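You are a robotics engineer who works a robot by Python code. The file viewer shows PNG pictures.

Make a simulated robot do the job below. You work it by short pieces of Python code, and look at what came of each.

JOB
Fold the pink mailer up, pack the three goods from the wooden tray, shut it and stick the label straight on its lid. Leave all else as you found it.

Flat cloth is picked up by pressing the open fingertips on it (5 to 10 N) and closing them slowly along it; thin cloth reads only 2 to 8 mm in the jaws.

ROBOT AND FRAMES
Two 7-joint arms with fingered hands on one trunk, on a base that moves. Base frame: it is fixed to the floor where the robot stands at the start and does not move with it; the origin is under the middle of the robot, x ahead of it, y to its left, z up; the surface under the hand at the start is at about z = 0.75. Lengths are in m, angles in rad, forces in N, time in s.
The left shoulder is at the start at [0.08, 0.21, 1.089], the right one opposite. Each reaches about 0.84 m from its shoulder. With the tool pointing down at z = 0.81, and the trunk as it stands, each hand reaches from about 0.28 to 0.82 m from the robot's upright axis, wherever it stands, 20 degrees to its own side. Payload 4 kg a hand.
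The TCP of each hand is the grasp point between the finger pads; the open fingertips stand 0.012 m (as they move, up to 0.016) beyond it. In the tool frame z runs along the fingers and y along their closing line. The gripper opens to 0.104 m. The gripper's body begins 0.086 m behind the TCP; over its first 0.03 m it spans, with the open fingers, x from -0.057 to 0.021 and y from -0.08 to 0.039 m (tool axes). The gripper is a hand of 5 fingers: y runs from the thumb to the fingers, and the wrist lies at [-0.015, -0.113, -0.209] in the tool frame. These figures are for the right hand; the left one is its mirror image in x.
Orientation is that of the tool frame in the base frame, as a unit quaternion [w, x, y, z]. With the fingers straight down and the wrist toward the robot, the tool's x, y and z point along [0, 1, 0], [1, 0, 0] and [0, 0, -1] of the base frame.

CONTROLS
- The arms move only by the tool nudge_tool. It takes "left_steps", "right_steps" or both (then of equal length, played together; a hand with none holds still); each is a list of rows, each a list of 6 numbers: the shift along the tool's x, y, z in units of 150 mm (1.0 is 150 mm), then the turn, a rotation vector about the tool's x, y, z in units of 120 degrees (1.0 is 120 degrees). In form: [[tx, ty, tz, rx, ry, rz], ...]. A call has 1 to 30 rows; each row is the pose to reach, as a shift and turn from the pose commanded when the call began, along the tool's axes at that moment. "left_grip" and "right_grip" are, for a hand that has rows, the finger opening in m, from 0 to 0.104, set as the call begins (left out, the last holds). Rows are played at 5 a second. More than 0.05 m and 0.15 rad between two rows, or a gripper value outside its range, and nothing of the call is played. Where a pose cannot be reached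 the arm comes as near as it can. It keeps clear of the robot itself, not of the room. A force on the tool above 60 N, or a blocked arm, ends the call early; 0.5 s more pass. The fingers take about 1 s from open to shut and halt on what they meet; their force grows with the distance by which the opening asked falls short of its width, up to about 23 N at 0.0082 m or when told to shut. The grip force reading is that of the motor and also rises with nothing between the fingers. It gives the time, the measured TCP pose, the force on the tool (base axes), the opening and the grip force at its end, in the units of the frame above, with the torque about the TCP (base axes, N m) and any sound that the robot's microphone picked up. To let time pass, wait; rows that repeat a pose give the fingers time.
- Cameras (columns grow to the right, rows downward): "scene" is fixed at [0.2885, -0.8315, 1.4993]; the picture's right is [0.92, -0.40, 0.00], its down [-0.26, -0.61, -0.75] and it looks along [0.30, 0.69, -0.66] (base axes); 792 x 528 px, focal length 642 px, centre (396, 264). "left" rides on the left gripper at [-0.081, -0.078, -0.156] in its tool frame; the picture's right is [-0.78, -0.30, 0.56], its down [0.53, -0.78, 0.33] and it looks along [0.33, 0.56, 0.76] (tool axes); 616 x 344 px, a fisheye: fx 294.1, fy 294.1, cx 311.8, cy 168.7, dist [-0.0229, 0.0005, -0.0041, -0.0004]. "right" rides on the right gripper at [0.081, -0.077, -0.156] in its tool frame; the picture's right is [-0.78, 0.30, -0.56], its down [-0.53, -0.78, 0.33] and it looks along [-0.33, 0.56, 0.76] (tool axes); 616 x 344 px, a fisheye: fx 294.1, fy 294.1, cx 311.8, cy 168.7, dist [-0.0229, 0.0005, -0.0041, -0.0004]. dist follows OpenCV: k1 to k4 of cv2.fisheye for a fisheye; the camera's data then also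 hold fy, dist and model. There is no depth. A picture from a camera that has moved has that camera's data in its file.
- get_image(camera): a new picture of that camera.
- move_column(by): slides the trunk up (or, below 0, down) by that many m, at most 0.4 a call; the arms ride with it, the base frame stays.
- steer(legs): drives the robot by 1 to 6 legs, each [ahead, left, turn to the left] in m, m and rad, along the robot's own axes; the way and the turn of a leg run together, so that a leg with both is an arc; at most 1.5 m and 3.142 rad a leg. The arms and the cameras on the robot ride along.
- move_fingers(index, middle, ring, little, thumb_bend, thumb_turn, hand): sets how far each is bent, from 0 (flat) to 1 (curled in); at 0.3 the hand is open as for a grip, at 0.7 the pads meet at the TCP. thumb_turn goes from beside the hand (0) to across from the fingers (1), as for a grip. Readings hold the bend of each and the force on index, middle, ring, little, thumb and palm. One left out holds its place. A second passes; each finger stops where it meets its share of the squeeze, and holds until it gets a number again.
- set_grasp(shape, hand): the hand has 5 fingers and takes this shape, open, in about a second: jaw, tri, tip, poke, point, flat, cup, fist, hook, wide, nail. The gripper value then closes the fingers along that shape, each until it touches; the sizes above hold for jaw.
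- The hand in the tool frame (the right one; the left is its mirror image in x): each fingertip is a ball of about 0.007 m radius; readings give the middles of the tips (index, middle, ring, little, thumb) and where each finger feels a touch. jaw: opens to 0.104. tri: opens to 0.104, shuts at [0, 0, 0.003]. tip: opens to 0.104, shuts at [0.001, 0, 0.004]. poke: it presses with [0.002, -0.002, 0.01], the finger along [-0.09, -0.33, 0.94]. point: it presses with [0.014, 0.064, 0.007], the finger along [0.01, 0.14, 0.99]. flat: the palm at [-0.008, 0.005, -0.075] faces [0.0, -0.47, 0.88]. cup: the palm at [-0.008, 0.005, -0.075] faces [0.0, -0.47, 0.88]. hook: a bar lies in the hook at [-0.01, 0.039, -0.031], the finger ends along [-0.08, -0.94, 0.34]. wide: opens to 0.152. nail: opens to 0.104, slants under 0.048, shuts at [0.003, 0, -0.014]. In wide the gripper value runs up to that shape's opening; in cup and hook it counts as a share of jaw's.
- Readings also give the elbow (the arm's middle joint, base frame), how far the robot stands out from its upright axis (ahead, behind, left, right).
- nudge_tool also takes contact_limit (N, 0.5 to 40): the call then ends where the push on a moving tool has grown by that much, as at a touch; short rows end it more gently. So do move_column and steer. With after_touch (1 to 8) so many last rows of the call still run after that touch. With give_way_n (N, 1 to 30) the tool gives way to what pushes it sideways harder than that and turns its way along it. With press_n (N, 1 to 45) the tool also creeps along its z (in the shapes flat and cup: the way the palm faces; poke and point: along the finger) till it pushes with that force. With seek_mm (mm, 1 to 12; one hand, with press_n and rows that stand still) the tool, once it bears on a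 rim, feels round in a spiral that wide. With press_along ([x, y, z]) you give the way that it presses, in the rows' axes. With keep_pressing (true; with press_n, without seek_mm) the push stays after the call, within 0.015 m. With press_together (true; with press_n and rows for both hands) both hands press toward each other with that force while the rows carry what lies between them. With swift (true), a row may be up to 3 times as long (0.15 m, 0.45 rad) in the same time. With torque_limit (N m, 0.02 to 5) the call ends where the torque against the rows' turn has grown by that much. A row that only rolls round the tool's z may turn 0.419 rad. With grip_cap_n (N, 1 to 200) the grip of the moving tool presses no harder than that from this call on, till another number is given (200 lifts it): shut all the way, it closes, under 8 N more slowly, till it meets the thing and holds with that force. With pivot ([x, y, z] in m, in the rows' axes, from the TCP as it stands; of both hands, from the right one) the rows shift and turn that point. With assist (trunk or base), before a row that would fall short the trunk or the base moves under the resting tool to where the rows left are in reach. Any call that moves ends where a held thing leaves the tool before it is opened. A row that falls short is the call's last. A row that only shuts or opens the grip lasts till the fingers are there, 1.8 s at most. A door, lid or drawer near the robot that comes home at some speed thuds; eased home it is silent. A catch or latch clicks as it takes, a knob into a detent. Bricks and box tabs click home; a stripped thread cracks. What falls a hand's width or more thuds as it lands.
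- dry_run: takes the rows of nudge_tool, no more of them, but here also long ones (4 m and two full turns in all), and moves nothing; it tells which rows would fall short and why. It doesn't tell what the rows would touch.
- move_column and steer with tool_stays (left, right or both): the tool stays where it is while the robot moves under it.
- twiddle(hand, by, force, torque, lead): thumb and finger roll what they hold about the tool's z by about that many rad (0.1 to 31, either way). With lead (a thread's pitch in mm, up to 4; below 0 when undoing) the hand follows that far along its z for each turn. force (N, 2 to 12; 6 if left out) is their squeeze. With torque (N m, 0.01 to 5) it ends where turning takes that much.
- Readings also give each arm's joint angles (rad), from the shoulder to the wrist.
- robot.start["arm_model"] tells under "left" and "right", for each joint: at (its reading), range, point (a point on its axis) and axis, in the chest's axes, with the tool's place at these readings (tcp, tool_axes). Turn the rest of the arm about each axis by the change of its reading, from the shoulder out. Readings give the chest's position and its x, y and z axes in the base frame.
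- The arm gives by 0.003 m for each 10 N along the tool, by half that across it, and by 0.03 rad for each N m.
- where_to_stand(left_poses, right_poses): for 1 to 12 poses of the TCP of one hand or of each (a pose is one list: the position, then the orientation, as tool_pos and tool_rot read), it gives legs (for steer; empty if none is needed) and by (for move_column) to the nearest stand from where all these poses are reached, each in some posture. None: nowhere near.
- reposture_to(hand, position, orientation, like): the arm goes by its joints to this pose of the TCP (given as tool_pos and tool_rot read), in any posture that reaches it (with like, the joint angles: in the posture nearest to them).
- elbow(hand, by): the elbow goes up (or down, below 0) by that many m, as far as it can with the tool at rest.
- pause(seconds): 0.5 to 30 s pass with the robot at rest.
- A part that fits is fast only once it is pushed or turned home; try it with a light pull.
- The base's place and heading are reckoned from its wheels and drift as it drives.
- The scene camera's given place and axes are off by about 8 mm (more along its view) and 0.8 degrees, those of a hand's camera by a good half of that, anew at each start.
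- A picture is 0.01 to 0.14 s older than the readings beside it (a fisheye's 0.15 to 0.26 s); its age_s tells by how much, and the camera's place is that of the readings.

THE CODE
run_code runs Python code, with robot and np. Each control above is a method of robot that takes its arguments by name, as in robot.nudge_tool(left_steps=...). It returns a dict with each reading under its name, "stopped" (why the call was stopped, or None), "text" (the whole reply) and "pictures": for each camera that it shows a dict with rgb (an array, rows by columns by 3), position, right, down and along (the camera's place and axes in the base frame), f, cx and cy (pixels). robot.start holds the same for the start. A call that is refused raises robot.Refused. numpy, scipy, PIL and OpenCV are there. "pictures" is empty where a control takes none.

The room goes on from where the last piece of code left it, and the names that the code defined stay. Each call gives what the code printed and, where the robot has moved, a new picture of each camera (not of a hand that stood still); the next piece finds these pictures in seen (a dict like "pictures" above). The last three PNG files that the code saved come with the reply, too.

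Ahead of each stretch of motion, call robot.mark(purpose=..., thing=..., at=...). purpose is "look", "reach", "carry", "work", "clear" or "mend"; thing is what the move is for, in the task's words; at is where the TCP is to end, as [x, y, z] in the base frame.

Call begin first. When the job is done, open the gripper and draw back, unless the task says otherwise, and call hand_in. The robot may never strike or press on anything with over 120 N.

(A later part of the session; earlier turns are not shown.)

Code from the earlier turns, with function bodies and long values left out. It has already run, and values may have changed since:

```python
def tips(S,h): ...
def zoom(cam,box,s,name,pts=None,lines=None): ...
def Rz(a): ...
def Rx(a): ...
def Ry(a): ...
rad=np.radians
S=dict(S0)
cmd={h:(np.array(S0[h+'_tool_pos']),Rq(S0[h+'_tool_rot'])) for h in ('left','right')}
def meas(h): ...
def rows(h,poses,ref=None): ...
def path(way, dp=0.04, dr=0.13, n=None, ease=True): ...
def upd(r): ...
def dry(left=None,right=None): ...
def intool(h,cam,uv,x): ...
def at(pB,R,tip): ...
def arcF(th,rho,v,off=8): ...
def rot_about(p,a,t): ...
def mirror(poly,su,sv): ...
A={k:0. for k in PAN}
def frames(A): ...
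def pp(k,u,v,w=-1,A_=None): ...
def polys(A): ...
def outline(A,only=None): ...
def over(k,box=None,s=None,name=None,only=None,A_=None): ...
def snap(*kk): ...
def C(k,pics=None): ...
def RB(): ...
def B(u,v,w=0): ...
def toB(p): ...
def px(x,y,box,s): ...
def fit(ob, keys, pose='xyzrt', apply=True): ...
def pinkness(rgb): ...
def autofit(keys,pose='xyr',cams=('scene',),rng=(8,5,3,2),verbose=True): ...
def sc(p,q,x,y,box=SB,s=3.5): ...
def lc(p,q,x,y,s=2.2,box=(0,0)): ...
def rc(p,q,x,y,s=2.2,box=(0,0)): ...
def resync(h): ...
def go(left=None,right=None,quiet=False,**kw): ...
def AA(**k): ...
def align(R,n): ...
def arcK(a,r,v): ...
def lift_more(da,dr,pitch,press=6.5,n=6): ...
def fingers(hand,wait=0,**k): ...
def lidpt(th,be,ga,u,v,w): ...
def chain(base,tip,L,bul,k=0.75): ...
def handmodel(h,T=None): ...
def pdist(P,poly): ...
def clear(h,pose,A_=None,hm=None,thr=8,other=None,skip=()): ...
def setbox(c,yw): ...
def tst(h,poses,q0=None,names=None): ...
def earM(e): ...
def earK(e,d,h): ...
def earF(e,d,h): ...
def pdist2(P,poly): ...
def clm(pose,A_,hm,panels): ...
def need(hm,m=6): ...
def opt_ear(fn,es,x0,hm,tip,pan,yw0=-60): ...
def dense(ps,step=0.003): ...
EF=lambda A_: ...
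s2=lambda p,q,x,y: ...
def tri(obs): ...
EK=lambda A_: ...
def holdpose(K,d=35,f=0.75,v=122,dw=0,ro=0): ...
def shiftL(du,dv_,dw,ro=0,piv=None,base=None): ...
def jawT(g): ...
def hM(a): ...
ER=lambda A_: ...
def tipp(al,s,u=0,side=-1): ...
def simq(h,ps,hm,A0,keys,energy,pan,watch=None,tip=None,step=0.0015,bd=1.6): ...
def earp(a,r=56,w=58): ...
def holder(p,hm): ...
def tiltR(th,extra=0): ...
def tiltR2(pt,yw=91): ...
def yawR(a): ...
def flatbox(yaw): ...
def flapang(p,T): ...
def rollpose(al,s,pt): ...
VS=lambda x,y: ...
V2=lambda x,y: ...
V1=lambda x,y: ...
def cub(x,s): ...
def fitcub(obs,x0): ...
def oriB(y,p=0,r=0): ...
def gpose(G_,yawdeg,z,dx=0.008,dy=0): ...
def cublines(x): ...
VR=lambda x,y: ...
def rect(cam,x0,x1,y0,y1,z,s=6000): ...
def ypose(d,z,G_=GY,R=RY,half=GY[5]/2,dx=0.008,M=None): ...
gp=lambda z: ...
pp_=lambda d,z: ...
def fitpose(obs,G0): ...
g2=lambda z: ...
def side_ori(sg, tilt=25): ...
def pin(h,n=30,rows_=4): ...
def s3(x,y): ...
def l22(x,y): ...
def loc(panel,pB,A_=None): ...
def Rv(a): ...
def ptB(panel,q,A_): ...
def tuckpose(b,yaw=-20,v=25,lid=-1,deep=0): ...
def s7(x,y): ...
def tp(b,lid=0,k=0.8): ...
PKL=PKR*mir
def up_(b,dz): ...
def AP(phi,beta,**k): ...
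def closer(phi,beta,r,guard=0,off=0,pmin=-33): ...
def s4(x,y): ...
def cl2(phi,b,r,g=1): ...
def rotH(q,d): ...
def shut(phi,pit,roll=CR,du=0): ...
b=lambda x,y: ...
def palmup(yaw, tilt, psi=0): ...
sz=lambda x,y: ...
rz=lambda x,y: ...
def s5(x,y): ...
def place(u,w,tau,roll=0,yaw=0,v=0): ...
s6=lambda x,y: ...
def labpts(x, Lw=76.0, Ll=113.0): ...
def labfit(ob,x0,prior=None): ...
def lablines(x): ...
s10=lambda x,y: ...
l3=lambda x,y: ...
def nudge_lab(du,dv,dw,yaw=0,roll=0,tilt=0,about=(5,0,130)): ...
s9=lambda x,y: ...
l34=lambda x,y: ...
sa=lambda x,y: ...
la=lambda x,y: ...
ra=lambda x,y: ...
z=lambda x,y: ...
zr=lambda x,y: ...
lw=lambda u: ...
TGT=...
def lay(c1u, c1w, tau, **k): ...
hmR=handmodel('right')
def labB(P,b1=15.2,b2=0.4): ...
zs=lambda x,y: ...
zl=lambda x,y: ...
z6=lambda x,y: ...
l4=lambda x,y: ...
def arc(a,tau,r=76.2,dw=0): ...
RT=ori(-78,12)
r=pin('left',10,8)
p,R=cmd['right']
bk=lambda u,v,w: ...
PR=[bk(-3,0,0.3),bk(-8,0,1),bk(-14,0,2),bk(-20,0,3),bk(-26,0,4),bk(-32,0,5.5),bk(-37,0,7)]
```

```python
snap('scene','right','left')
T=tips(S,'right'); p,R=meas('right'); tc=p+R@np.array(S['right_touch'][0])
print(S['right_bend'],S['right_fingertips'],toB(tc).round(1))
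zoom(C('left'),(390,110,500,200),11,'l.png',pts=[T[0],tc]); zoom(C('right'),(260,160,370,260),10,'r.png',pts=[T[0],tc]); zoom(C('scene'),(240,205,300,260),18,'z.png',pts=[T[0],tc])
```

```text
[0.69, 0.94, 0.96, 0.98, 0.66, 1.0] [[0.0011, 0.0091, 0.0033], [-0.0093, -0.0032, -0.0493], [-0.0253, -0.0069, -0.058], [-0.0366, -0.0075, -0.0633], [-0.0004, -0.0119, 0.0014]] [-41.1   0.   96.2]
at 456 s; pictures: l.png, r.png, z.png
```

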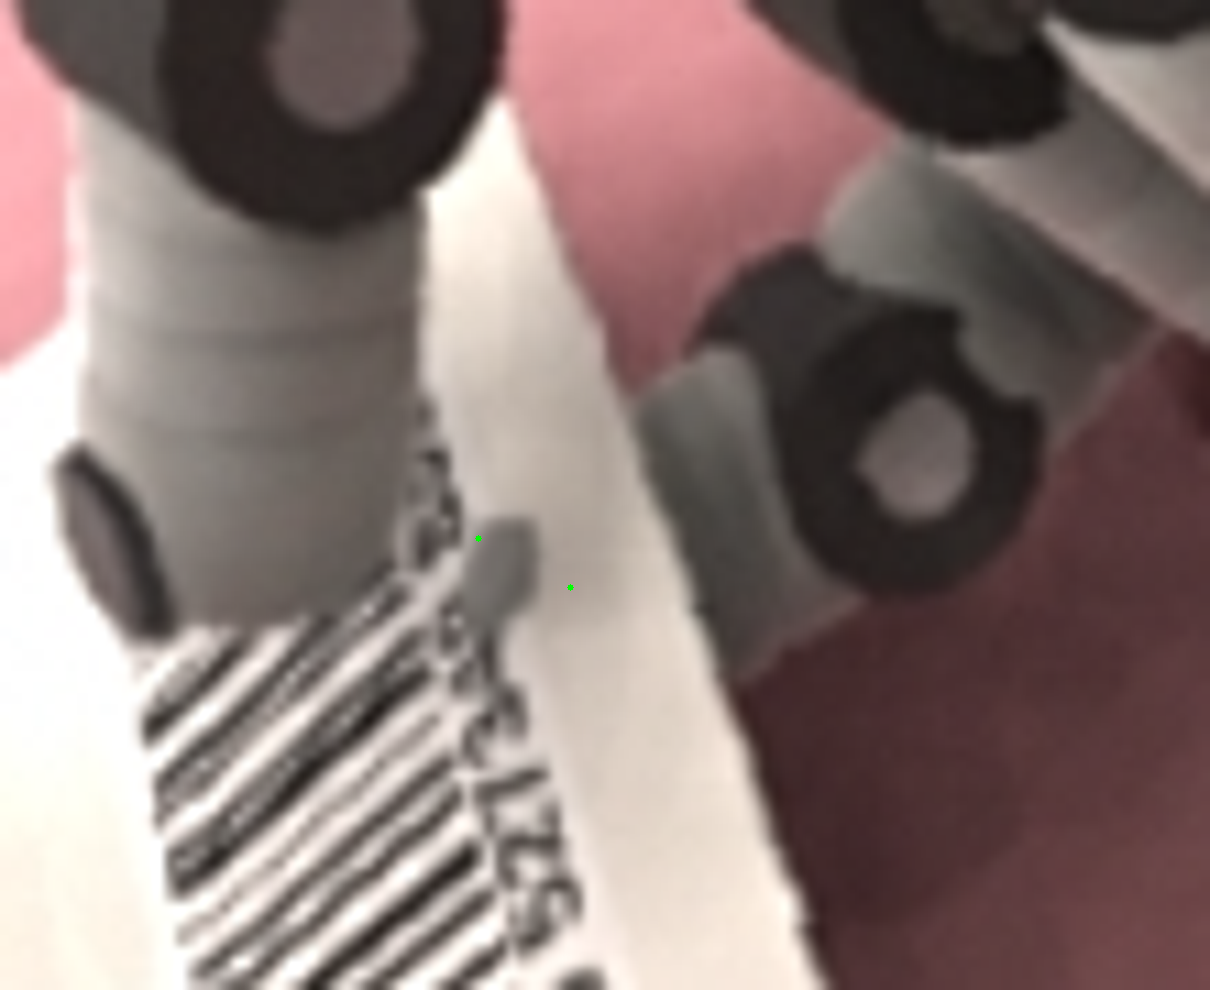

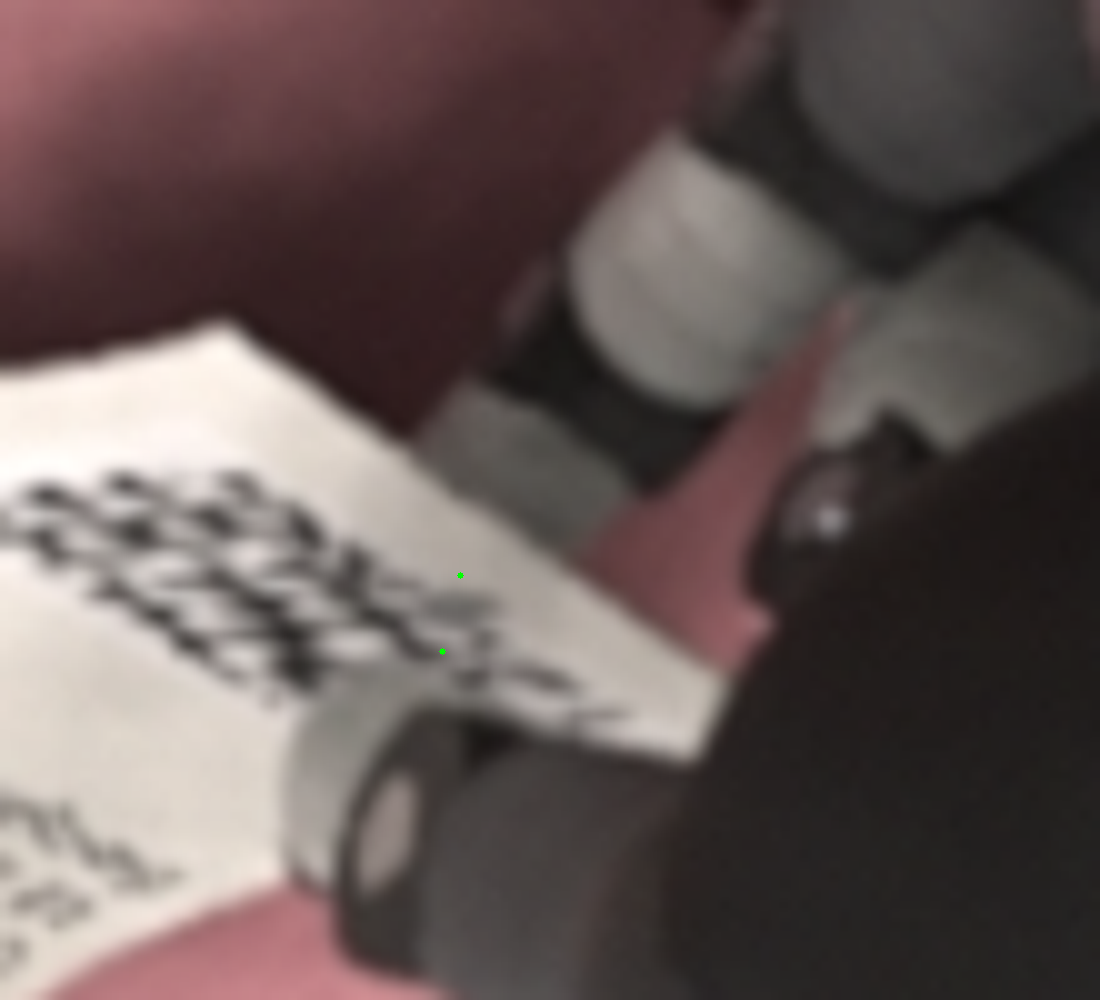

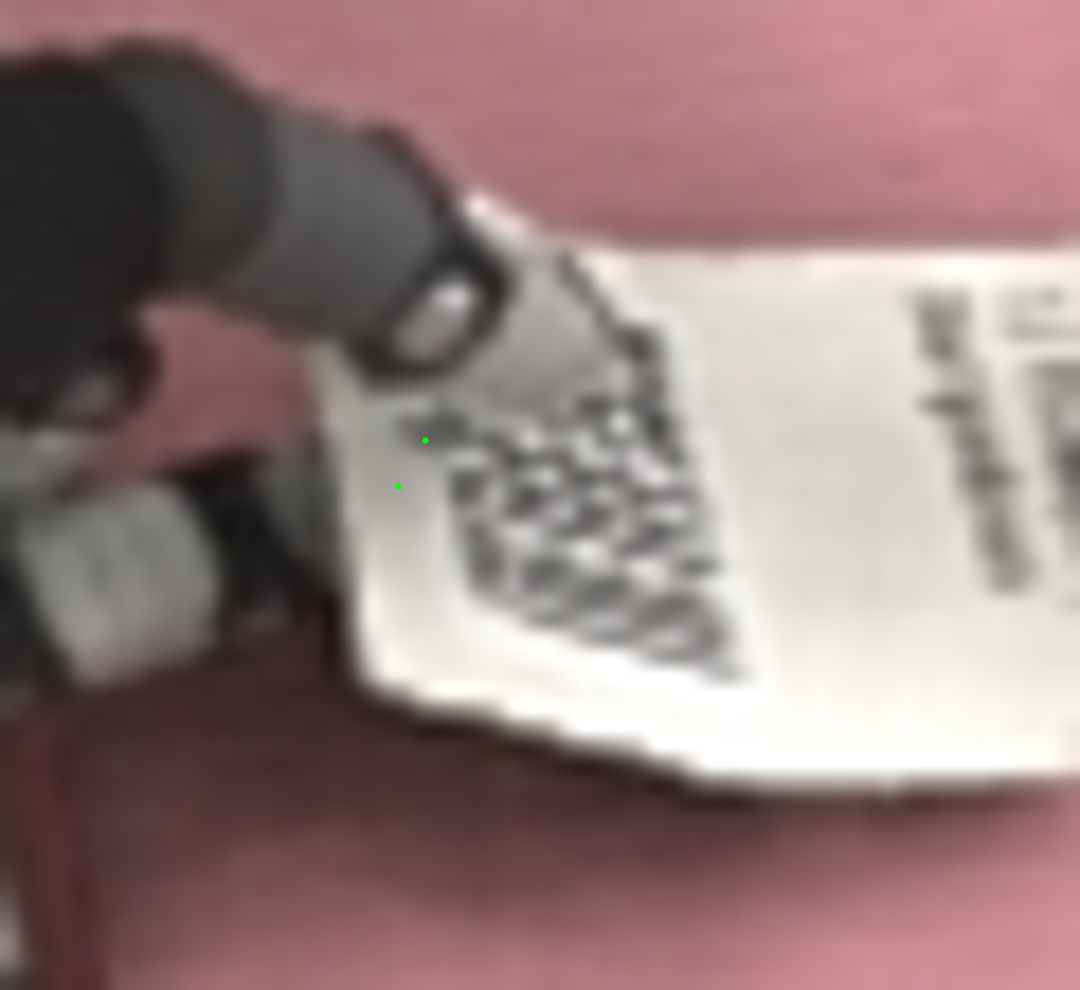

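```python
p,R=cmd['right']; bk=lambda u,v,w:(p+RB()@np.array([u,v,w])/1000,R)
PR=[bk(-1.0*i,0,0.12*i) for i in range(1,21)]
robot.mark(purpose='clear',thing='label',at=[float(x) for x in PR[-1][0]])
go(right=PR,contact_limit=4)
print(toB(tips(S,'right'))[[0,4]].round(1),S['right_finger forces'],S['right_fingertips'])
snap('scene','right','left')
zoom(C('scene'),(220,175,360,290),8.5,'z.png',lines=TGT); zoom(C('left'),(280,0,616,344),3,'l.png',lines=TGT+outline(A,['lid']))
```

```text
t 457.4 stopped: stopped in row 6 (right hand): the force on the tool changed by as much as was asked; the commanded pose now lies on the row's line, as far along as the tool got
left B [44.3  2.6 83.7] xyz [ 0.5119 -0.0349  0.8362] F [-0.2, 0.1, 9.1] gap 0.0001 ff [9.3, 0.0, 0.0, 0.0, 0.1, 0.0] elb [0.226, 0.1969, 0.9579] err [-0.2  0.6  2.8] 0.002
right B [-44.   -0.7 100.1] xyz [ 0.4238 -0.0278  0.8526] F [-0.3, -0.3, -1.4] gap 0.0143 ff [0.4, 0.0, 0.1, 0.0, 0.0, 0.1] elb [0.0423, 0.0355, 1.0538] err [0. 0. 0.] 0.004
  > left_still pressing with: 10
  > left_touch: [[-0.0048, 0.0045, 0.0098], -, -, -, -]
  > right_touch: [[0.0004, 0.0034, 0.0024], -, -, -, -]
  > right joints allow a turn about the tool's z of: [1.222, -0.698]
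  > stops so far: 1, the hardest at 63 N
  > stopped in row 6 (right hand): the force on the tool changed by as much as was asked; the commanded pose now lies on the row's line, as far along as the tool got
[[-46.5   1.1  90.8]
 [-30.6  -2.6 115.7]] [0.4, 0.0, 0.1, 0.0, 0.0, 0.1] [[0.0011, 0.0091, 0.0033], [-0.0093, -0.0032, -0.0493], [-0.0253, -0.0069, -0.058], [-0.0366, -0.0075, -0.0633], [-0.0011, -0.0206, 0.0022]]
at 457 s; pictures: scene, right, z.png, l.png
```

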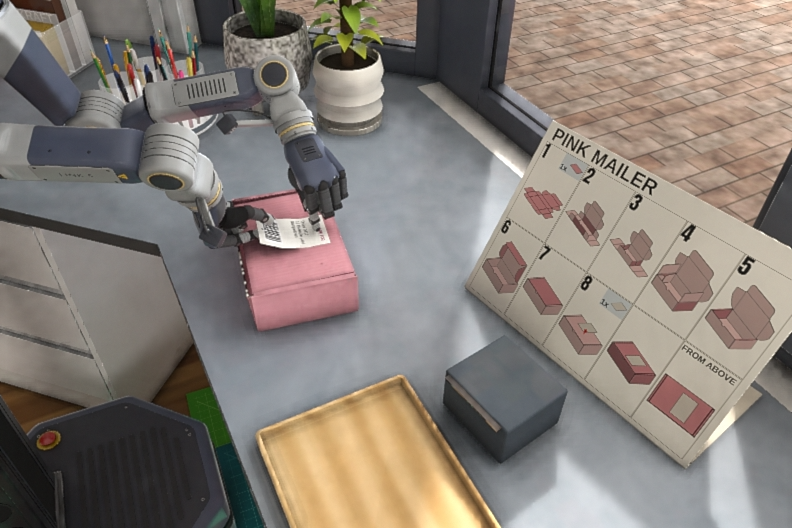

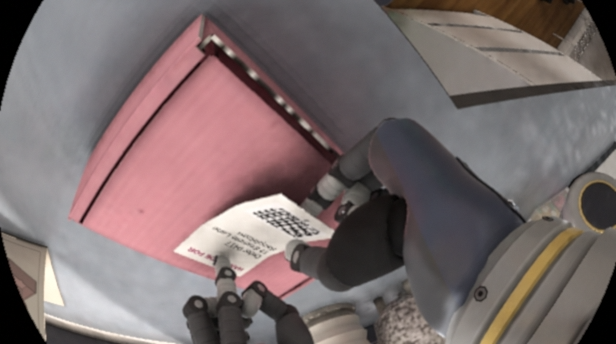

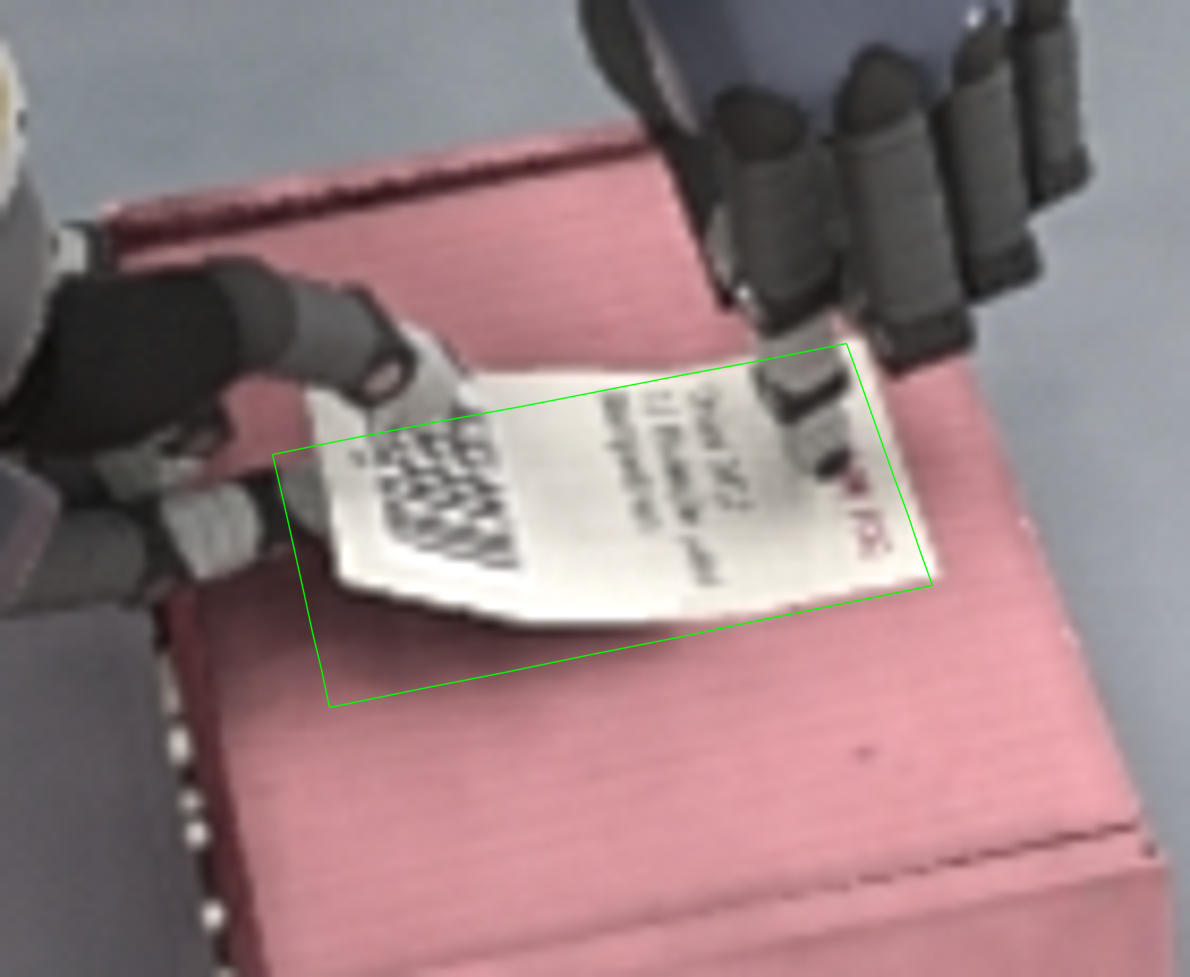

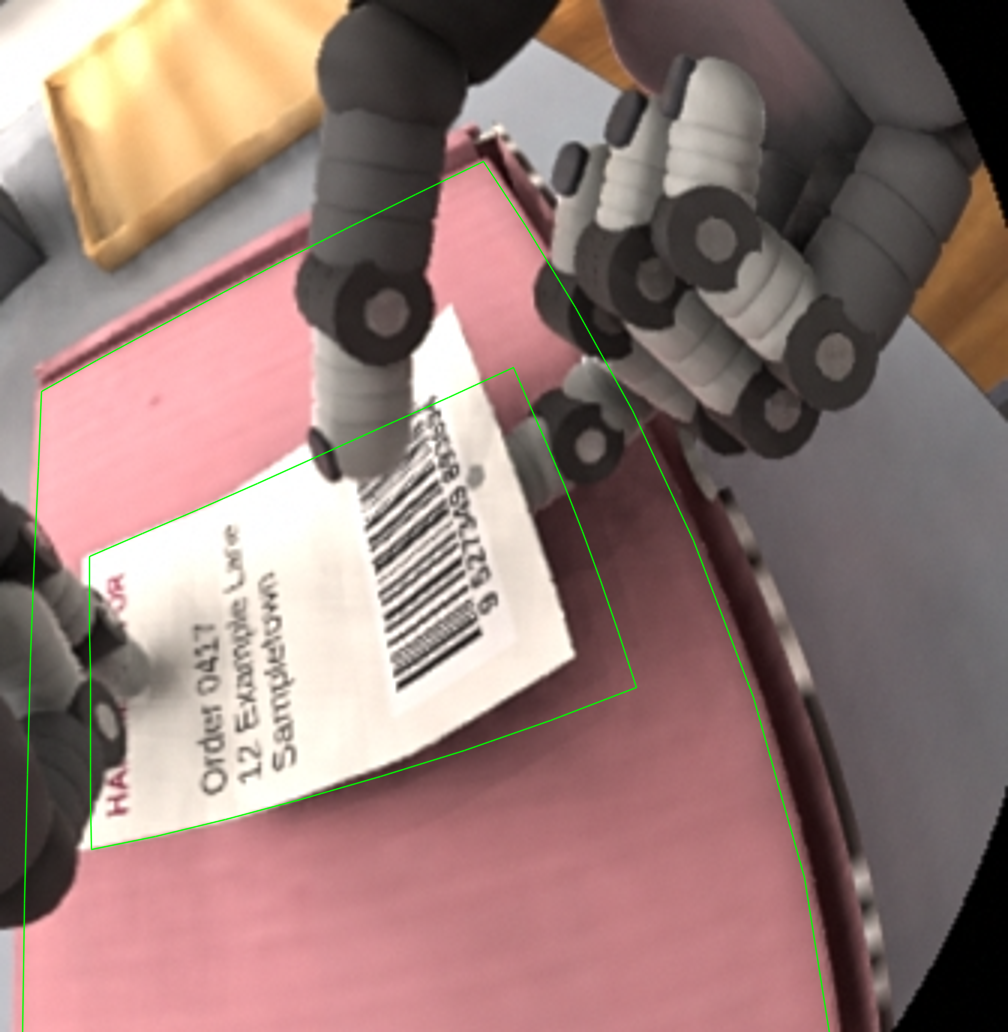

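```python
robot.mark(purpose='work',thing='stick the label',at=[float(x) for x in meas('left')[0]])
pin('left',16,4)
p,R=cmd['right']; bk=lambda u,v,w:(p+RB()@np.array([u,v,w])/1000,R)
PR=[bk(-1.0*i,0,0.1*i) for i in range(1,19)]
robot.mark(purpose='clear',thing='label',at=[float(x) for x in PR[-1][0]])
go(right=PR,contact_limit=6.5)
print(toB(tips(S,'right'))[[0,4]].round(1),S['right_finger forces'],S['right_fingertips'])
snap('scene','right','left')
zoom(C('scene'),(220,175,360,290),8.5,'z.png',lines=TGT); zoom(C('left'),(280,0,616,344),3,'l.png',lines=TGT+outline(A,['lid']))
```

```text
t 458.6 stopped: None
left B [44.8  2.1 85.1] xyz [ 0.5124 -0.0355  0.8376] F [-2.8, 1.0, 17.6] gap 0.0001 ff [17.1, 0.0, 0.0, 0.1, 0.1, 0.0] elb [0.2267, 0.1961, 0.9567] err [-0.5  0.7  5.2] 0.009
right B [-44.5  -0.8 100.2] xyz [ 0.4233 -0.0278  0.8527] F [-0.9, 0.5, 0.4] gap 0.0143 ff [0.4, 0.0, 0.0, 0.1, 0.0, 0.0] elb [0.0416, 0.0368, 1.0504] err [-0.5  0.   0.1] 0.004
  > left_mean force: [-1.76, 1.21, 14.92]
  > left_still pressing with: 16
  > left_touch: [[-0.0053, 0.0028, 0.0108], -, -, -, -]
  > right_mean force: [0.16, -0.54, -0.12]
  > right_touch: [[0.0, 0.0044, 0.0019], -, -, -, -]
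  > left joints allow a turn about the tool's z of: [1.396, -2.269]
  > stops so far: 1, the hardest at 63 N
t 462.7 stopped: None
left B [45.1  2.3 84.2] xyz [ 0.5127 -0.0353  0.8367] F [-2.0, -0.2, 15.8] gap 0.0001 ff [16.3, 0.0, 0.0, 0.1, 0.0, 0.1] elb [0.2267, 0.1961, 0.9567] err [-0.2  0.9  4.3] 0.009
right B [-60.3  -0.7 102.5] xyz [ 0.4077 -0.0259  0.855 ] F [1.3, -0.6, -0.2] gap 0.0144 ff [0.0, 0.1, 0.0, 0.0, 0.1, 0.1] elb [0.0239, 0.0338, 1.057] err [ 1.8 -0.2  0.6] 0.004
  > left_still pressing with: 16
  > left_touch: [[-0.0047, 0.0042, 0.0113], -, -, -, -]
  > right joints allow a turn about the tool's z of: [1.396, -0.349]
  > stops so far: 1, the hardest at 63 N
[[-62.7   1.1  93.2]
 [-46.8  -2.6 118.1]] [0.0, 0.1, 0.0, 0.0, 0.1, 0.1] [[0.0011, 0.0091, 0.0033], [-0.0093, -0.0032, -0.0493], [-0.0253, -0.0069, -0.058], [-0.0366, -0.0075, -0.0633], [-0.0011, -0.0206, 0.0022]]
at 463 s; pictures: scene, right, z.png, l.png
```

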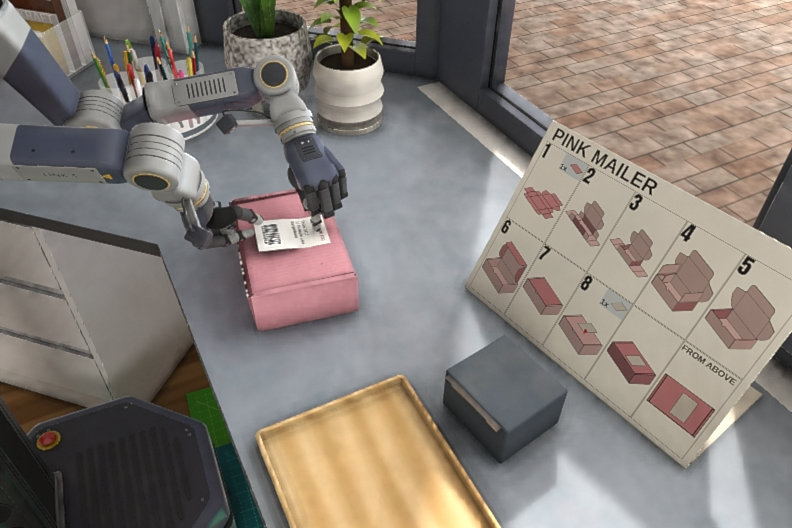

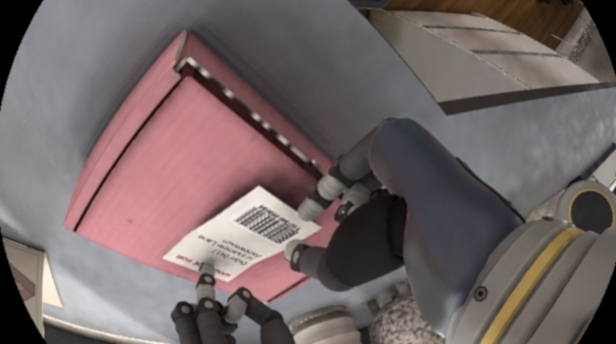

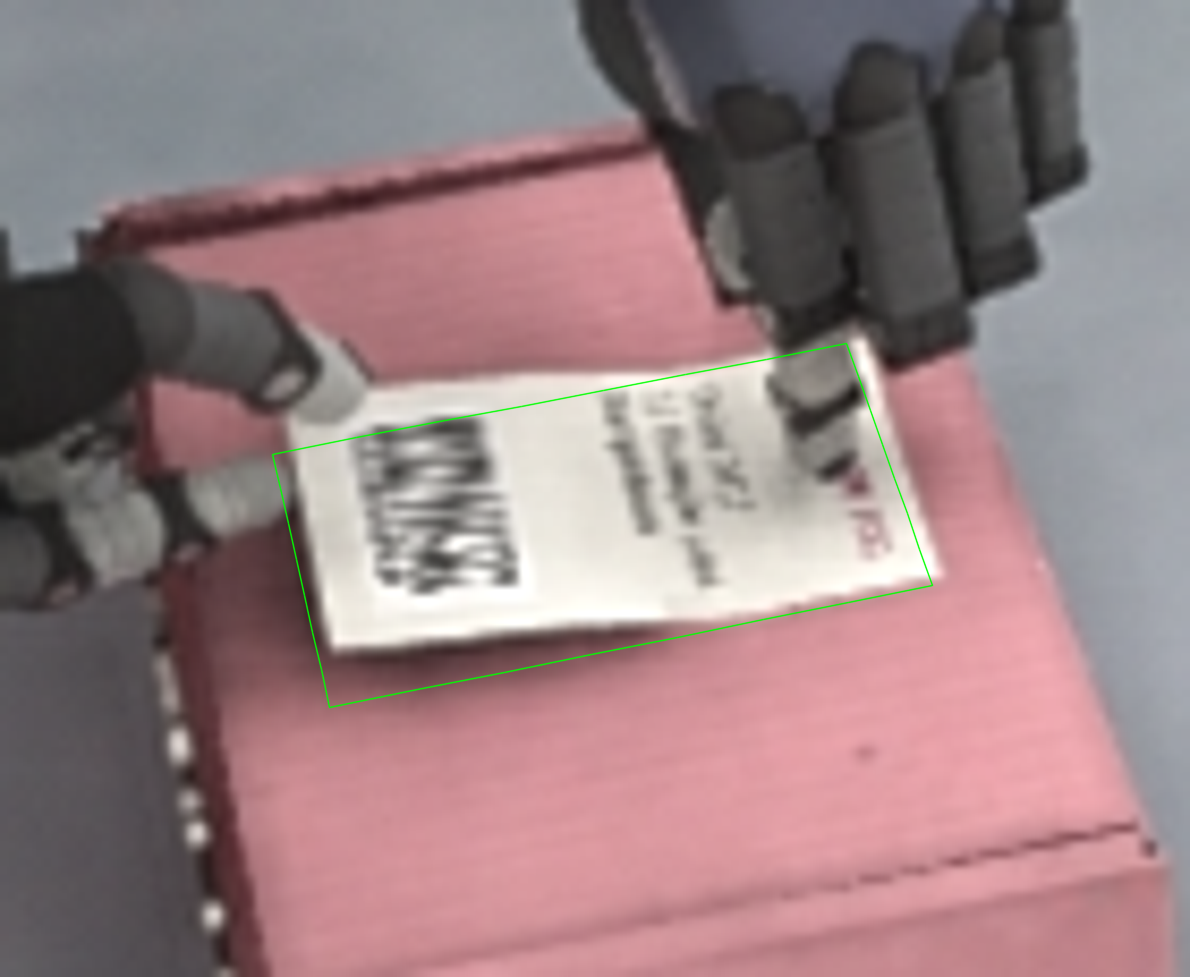

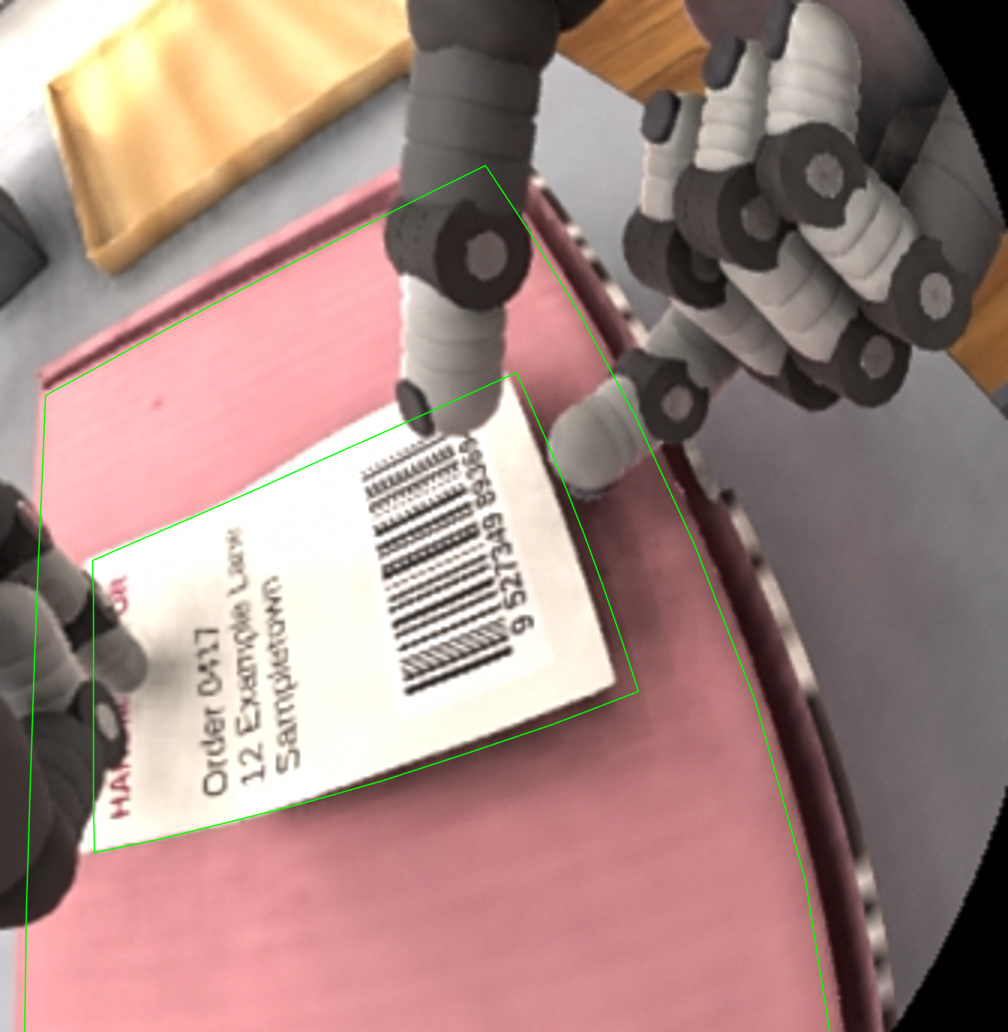

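```python
resync('right'); resync('left')
p,R=cmd['right']; bk=lambda u,v,w,R_=R:(p+RB()@np.array([u,v,w])/1000,R_)
Rend=RB()@Rz(rad(12))@RB().T@R
way=[cmd['right'],bk(-16,-4,8),bk(-36,-45,42),bk(-45,-140,85,Rend)]
PR=path(way,n=9)
hmR=handmodel('right'); hmL=handmodel('left')
pl,Rl=meas('left'); tl=toB(pl+Rl@PKL); print(tl)
PL=path([cmd['left'],at((tl[0]-1,tl[1],90),RT,PKL),at((24,3,95),RT,PKL),at((3,4,92),RT,PKL)],n=7); PL=PL+[PL[-1]]*2
PL=[cmd['left']]*0+PL
for a_,b_ in zip(PL,PR): print(toB(a_[0]+a_[1]@PKL).round(0),toB(b_[0]).round(0),clear('right',b_,hm=hmR,thr=8,other=(hmL,a_)))
dry(PL,PR)
```

```text
[43.40325326  0.4468298  81.42235714]
[44.  0. 82.] [-70.  -3. 106.] 
[43.  0. 89.] [-82.  -9. 117.] 
[36.  1. 93.] [-91. -27. 132.] 
[25.  3. 95.] [-97. -48. 146.] 
[15.  4. 95.] [-101.  -68.  157.] 
[ 7.  4. 93.] [-104.  -89.  168.] 
[ 3.  4. 92.] [-106. -111.  178.] 
[ 3.  4. 92.] [-106. -131.  185.] 
[ 3.  4. 92.] [-105. -141.  187.] 
right hand would fall short: row 8, 9 (row 8: joint 1, 6 at its end (1 is at the shoulder); short by 0.008 m and 0.017 rad; another posture of the arm reaches the last pose; with assist the robot looks for a place from which the rows are in reach)
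left fingertips at the last pose, as now bent (base frame): [[0.471, -0.029, 0.841], [0.481, -0.012, 0.889], [0.496, -0.006, 0.897], [0.508, -0.002, 0.902], [0.466, -0.016, 0.883]]
right fingertips at the last pose, as now bent (base frame): [[0.343, -0.158, 0.93], [0.307, -0.173, 0.969], [0.299, -0.163, 0.982], [0.292, -0.155, 0.99], [0.359, -0.16, 0.954]]
at 463 s; pictures: scene
```

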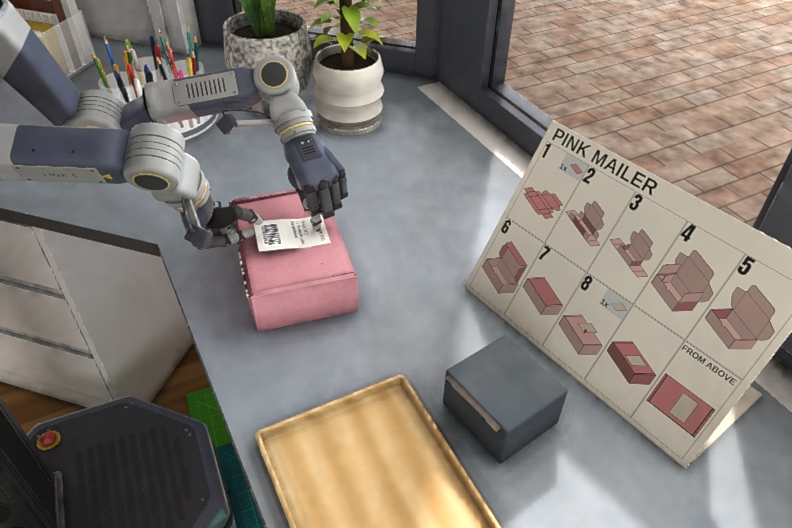

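```python
R1=RB()@Ry(rad(-8))@RB().T@R
way=[cmd['right'],bk(-15,-4,9),bk(-32,-50,50,R1)]
PR=path(way,n=7)
PL=path([cmd['left'],at((tl[0]-1,tl[1],90),RT,PKL),at((24,3,95),RT,PKL),at((3,4,92),RT,PKL)],n=7)
for a_,b_ in zip(PL,PR): print(toB(a_[0]+a_[1]@PKL).round(0),toB(b_[0]).round(0),clear('right',b_,hm=hmR,thr=8,other=(hmL,a_)))
t=robot.dry_run(left_steps=rows('left',PL),right_steps=rows('right',PR))['text']; print(t[:200])
if t.startswith('every row'):
    robot.mark(purpose='reach',thing='label',at=[float(x) for x in PL[-1][0]])
    go(left=PL,right=PR)
    snap('scene'); zoom(C('scene'),(220,175,360,290),8.5,'z0.png',lines=TGT)
    robot.mark(purpose='work',thing='stick the label',at=[float(x) for x in cmd['left'][0]-np.array([0,0,0.012])])
    pin('left',10,11)
    print(toB(tips(S,'left'))[0].round(1))
    snap('scene','right','left')
    zoom(C('scene'),(220,175,360,290),8.5,'z.png',lines=TGT); zoom(C('left'),(200,0,616,344),2.8,'l.png',lines=TGT+outline(A,['lid']))
```

```text
[44.  0. 82.] [-66.  -2. 105.] 
[43.  0. 89.] [-76.  -5. 112.] 
[36.  1. 93.] [-83. -11. 120.] 
[25.  3. 95.] [-88. -20. 129.] 
[15.  4. 95.] [-92. -32. 139.] 
[ 7.  4. 93.] [-93. -44. 148.] 
[ 3.  4. 92.] [-92. -51. 153.] 
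every row is in reach
left fingertips at the last pose, as now bent (base frame): [[0.471, -0.029, 0.841], [0.481, -0.012, 0.889], [0.496, -0.006, 0.897], [0.508, -0.002, 0.902], [0.466, -0.016, 0.883
t 465.2 stopped: None
left B [ 4.1  7.  90.9] xyz [ 0.4725 -0.0258  0.8434] F [0.0, -0.7, 0.1] gap 0.0001 ff [0.0, 0.0, 0.0, 0.1, 0.0, 0.0] elb [0.1946, 0.2014, 0.9444] err [0. 0. 0.] 0.015
right B [-94.1 -50.9 151.8] xyz [ 0.3682 -0.0718  0.9043] F [1.0, -0.1, -0.5] gap 0.0144 ff [0.1, 0.1, 0.1, 0.0, 0.0, 0.0] elb [-0.0064, 0.0477, 1.0949] err [-1.9 -0.  -0.7] 0.008
  > left joints allow a turn about the tool's z of: [2.094, -4.189]
  > right joints allow a turn about the tool's z of: [1.047, 0.0]
  > stops so far: 1, the hardest at 63 N
t 467.9 stopped: None
left B [ 3.2  6.1 82.3] xyz [ 0.4715 -0.0266  0.8348] F [-1.4, -1.1, 8.4] gap 0.0001 ff [8.6, 0.0, 0.1, 0.0, 0.0, 0.0] elb [0.1921, 0.2022, 0.9422] err [-0.2  0.1  2.4] 0.008
right B [-95.  -50.5 150. ] xyz [ 0.3673 -0.0713  0.9025] F [0.1, -0.7, -0.3] gap 0.0144 ff [0.0, 0.0, 0.0, 0.0, 0.1, 0.0] elb [-0.0027, 0.0492, 1.0909] err [-2.8  0.5 -2.5] 0.008
  > left_mean force: [-1.18, -0.22, 8.34]
  > left_still pressing with: 10
  > left_touch: [[-0.0049, 0.0035, 0.0107], -, -, -, -]
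  > right_mean force: [0.09, 0.02, -0.02]
  > left joints allow a turn about the tool's z of: [2.094, -4.189]
  > stops so far: 1, the hardest at 63 N
[ 1.1  5.4 78.4]
at 468 s; pictures: scene, right, left, z0.png, z.png, l.png
```

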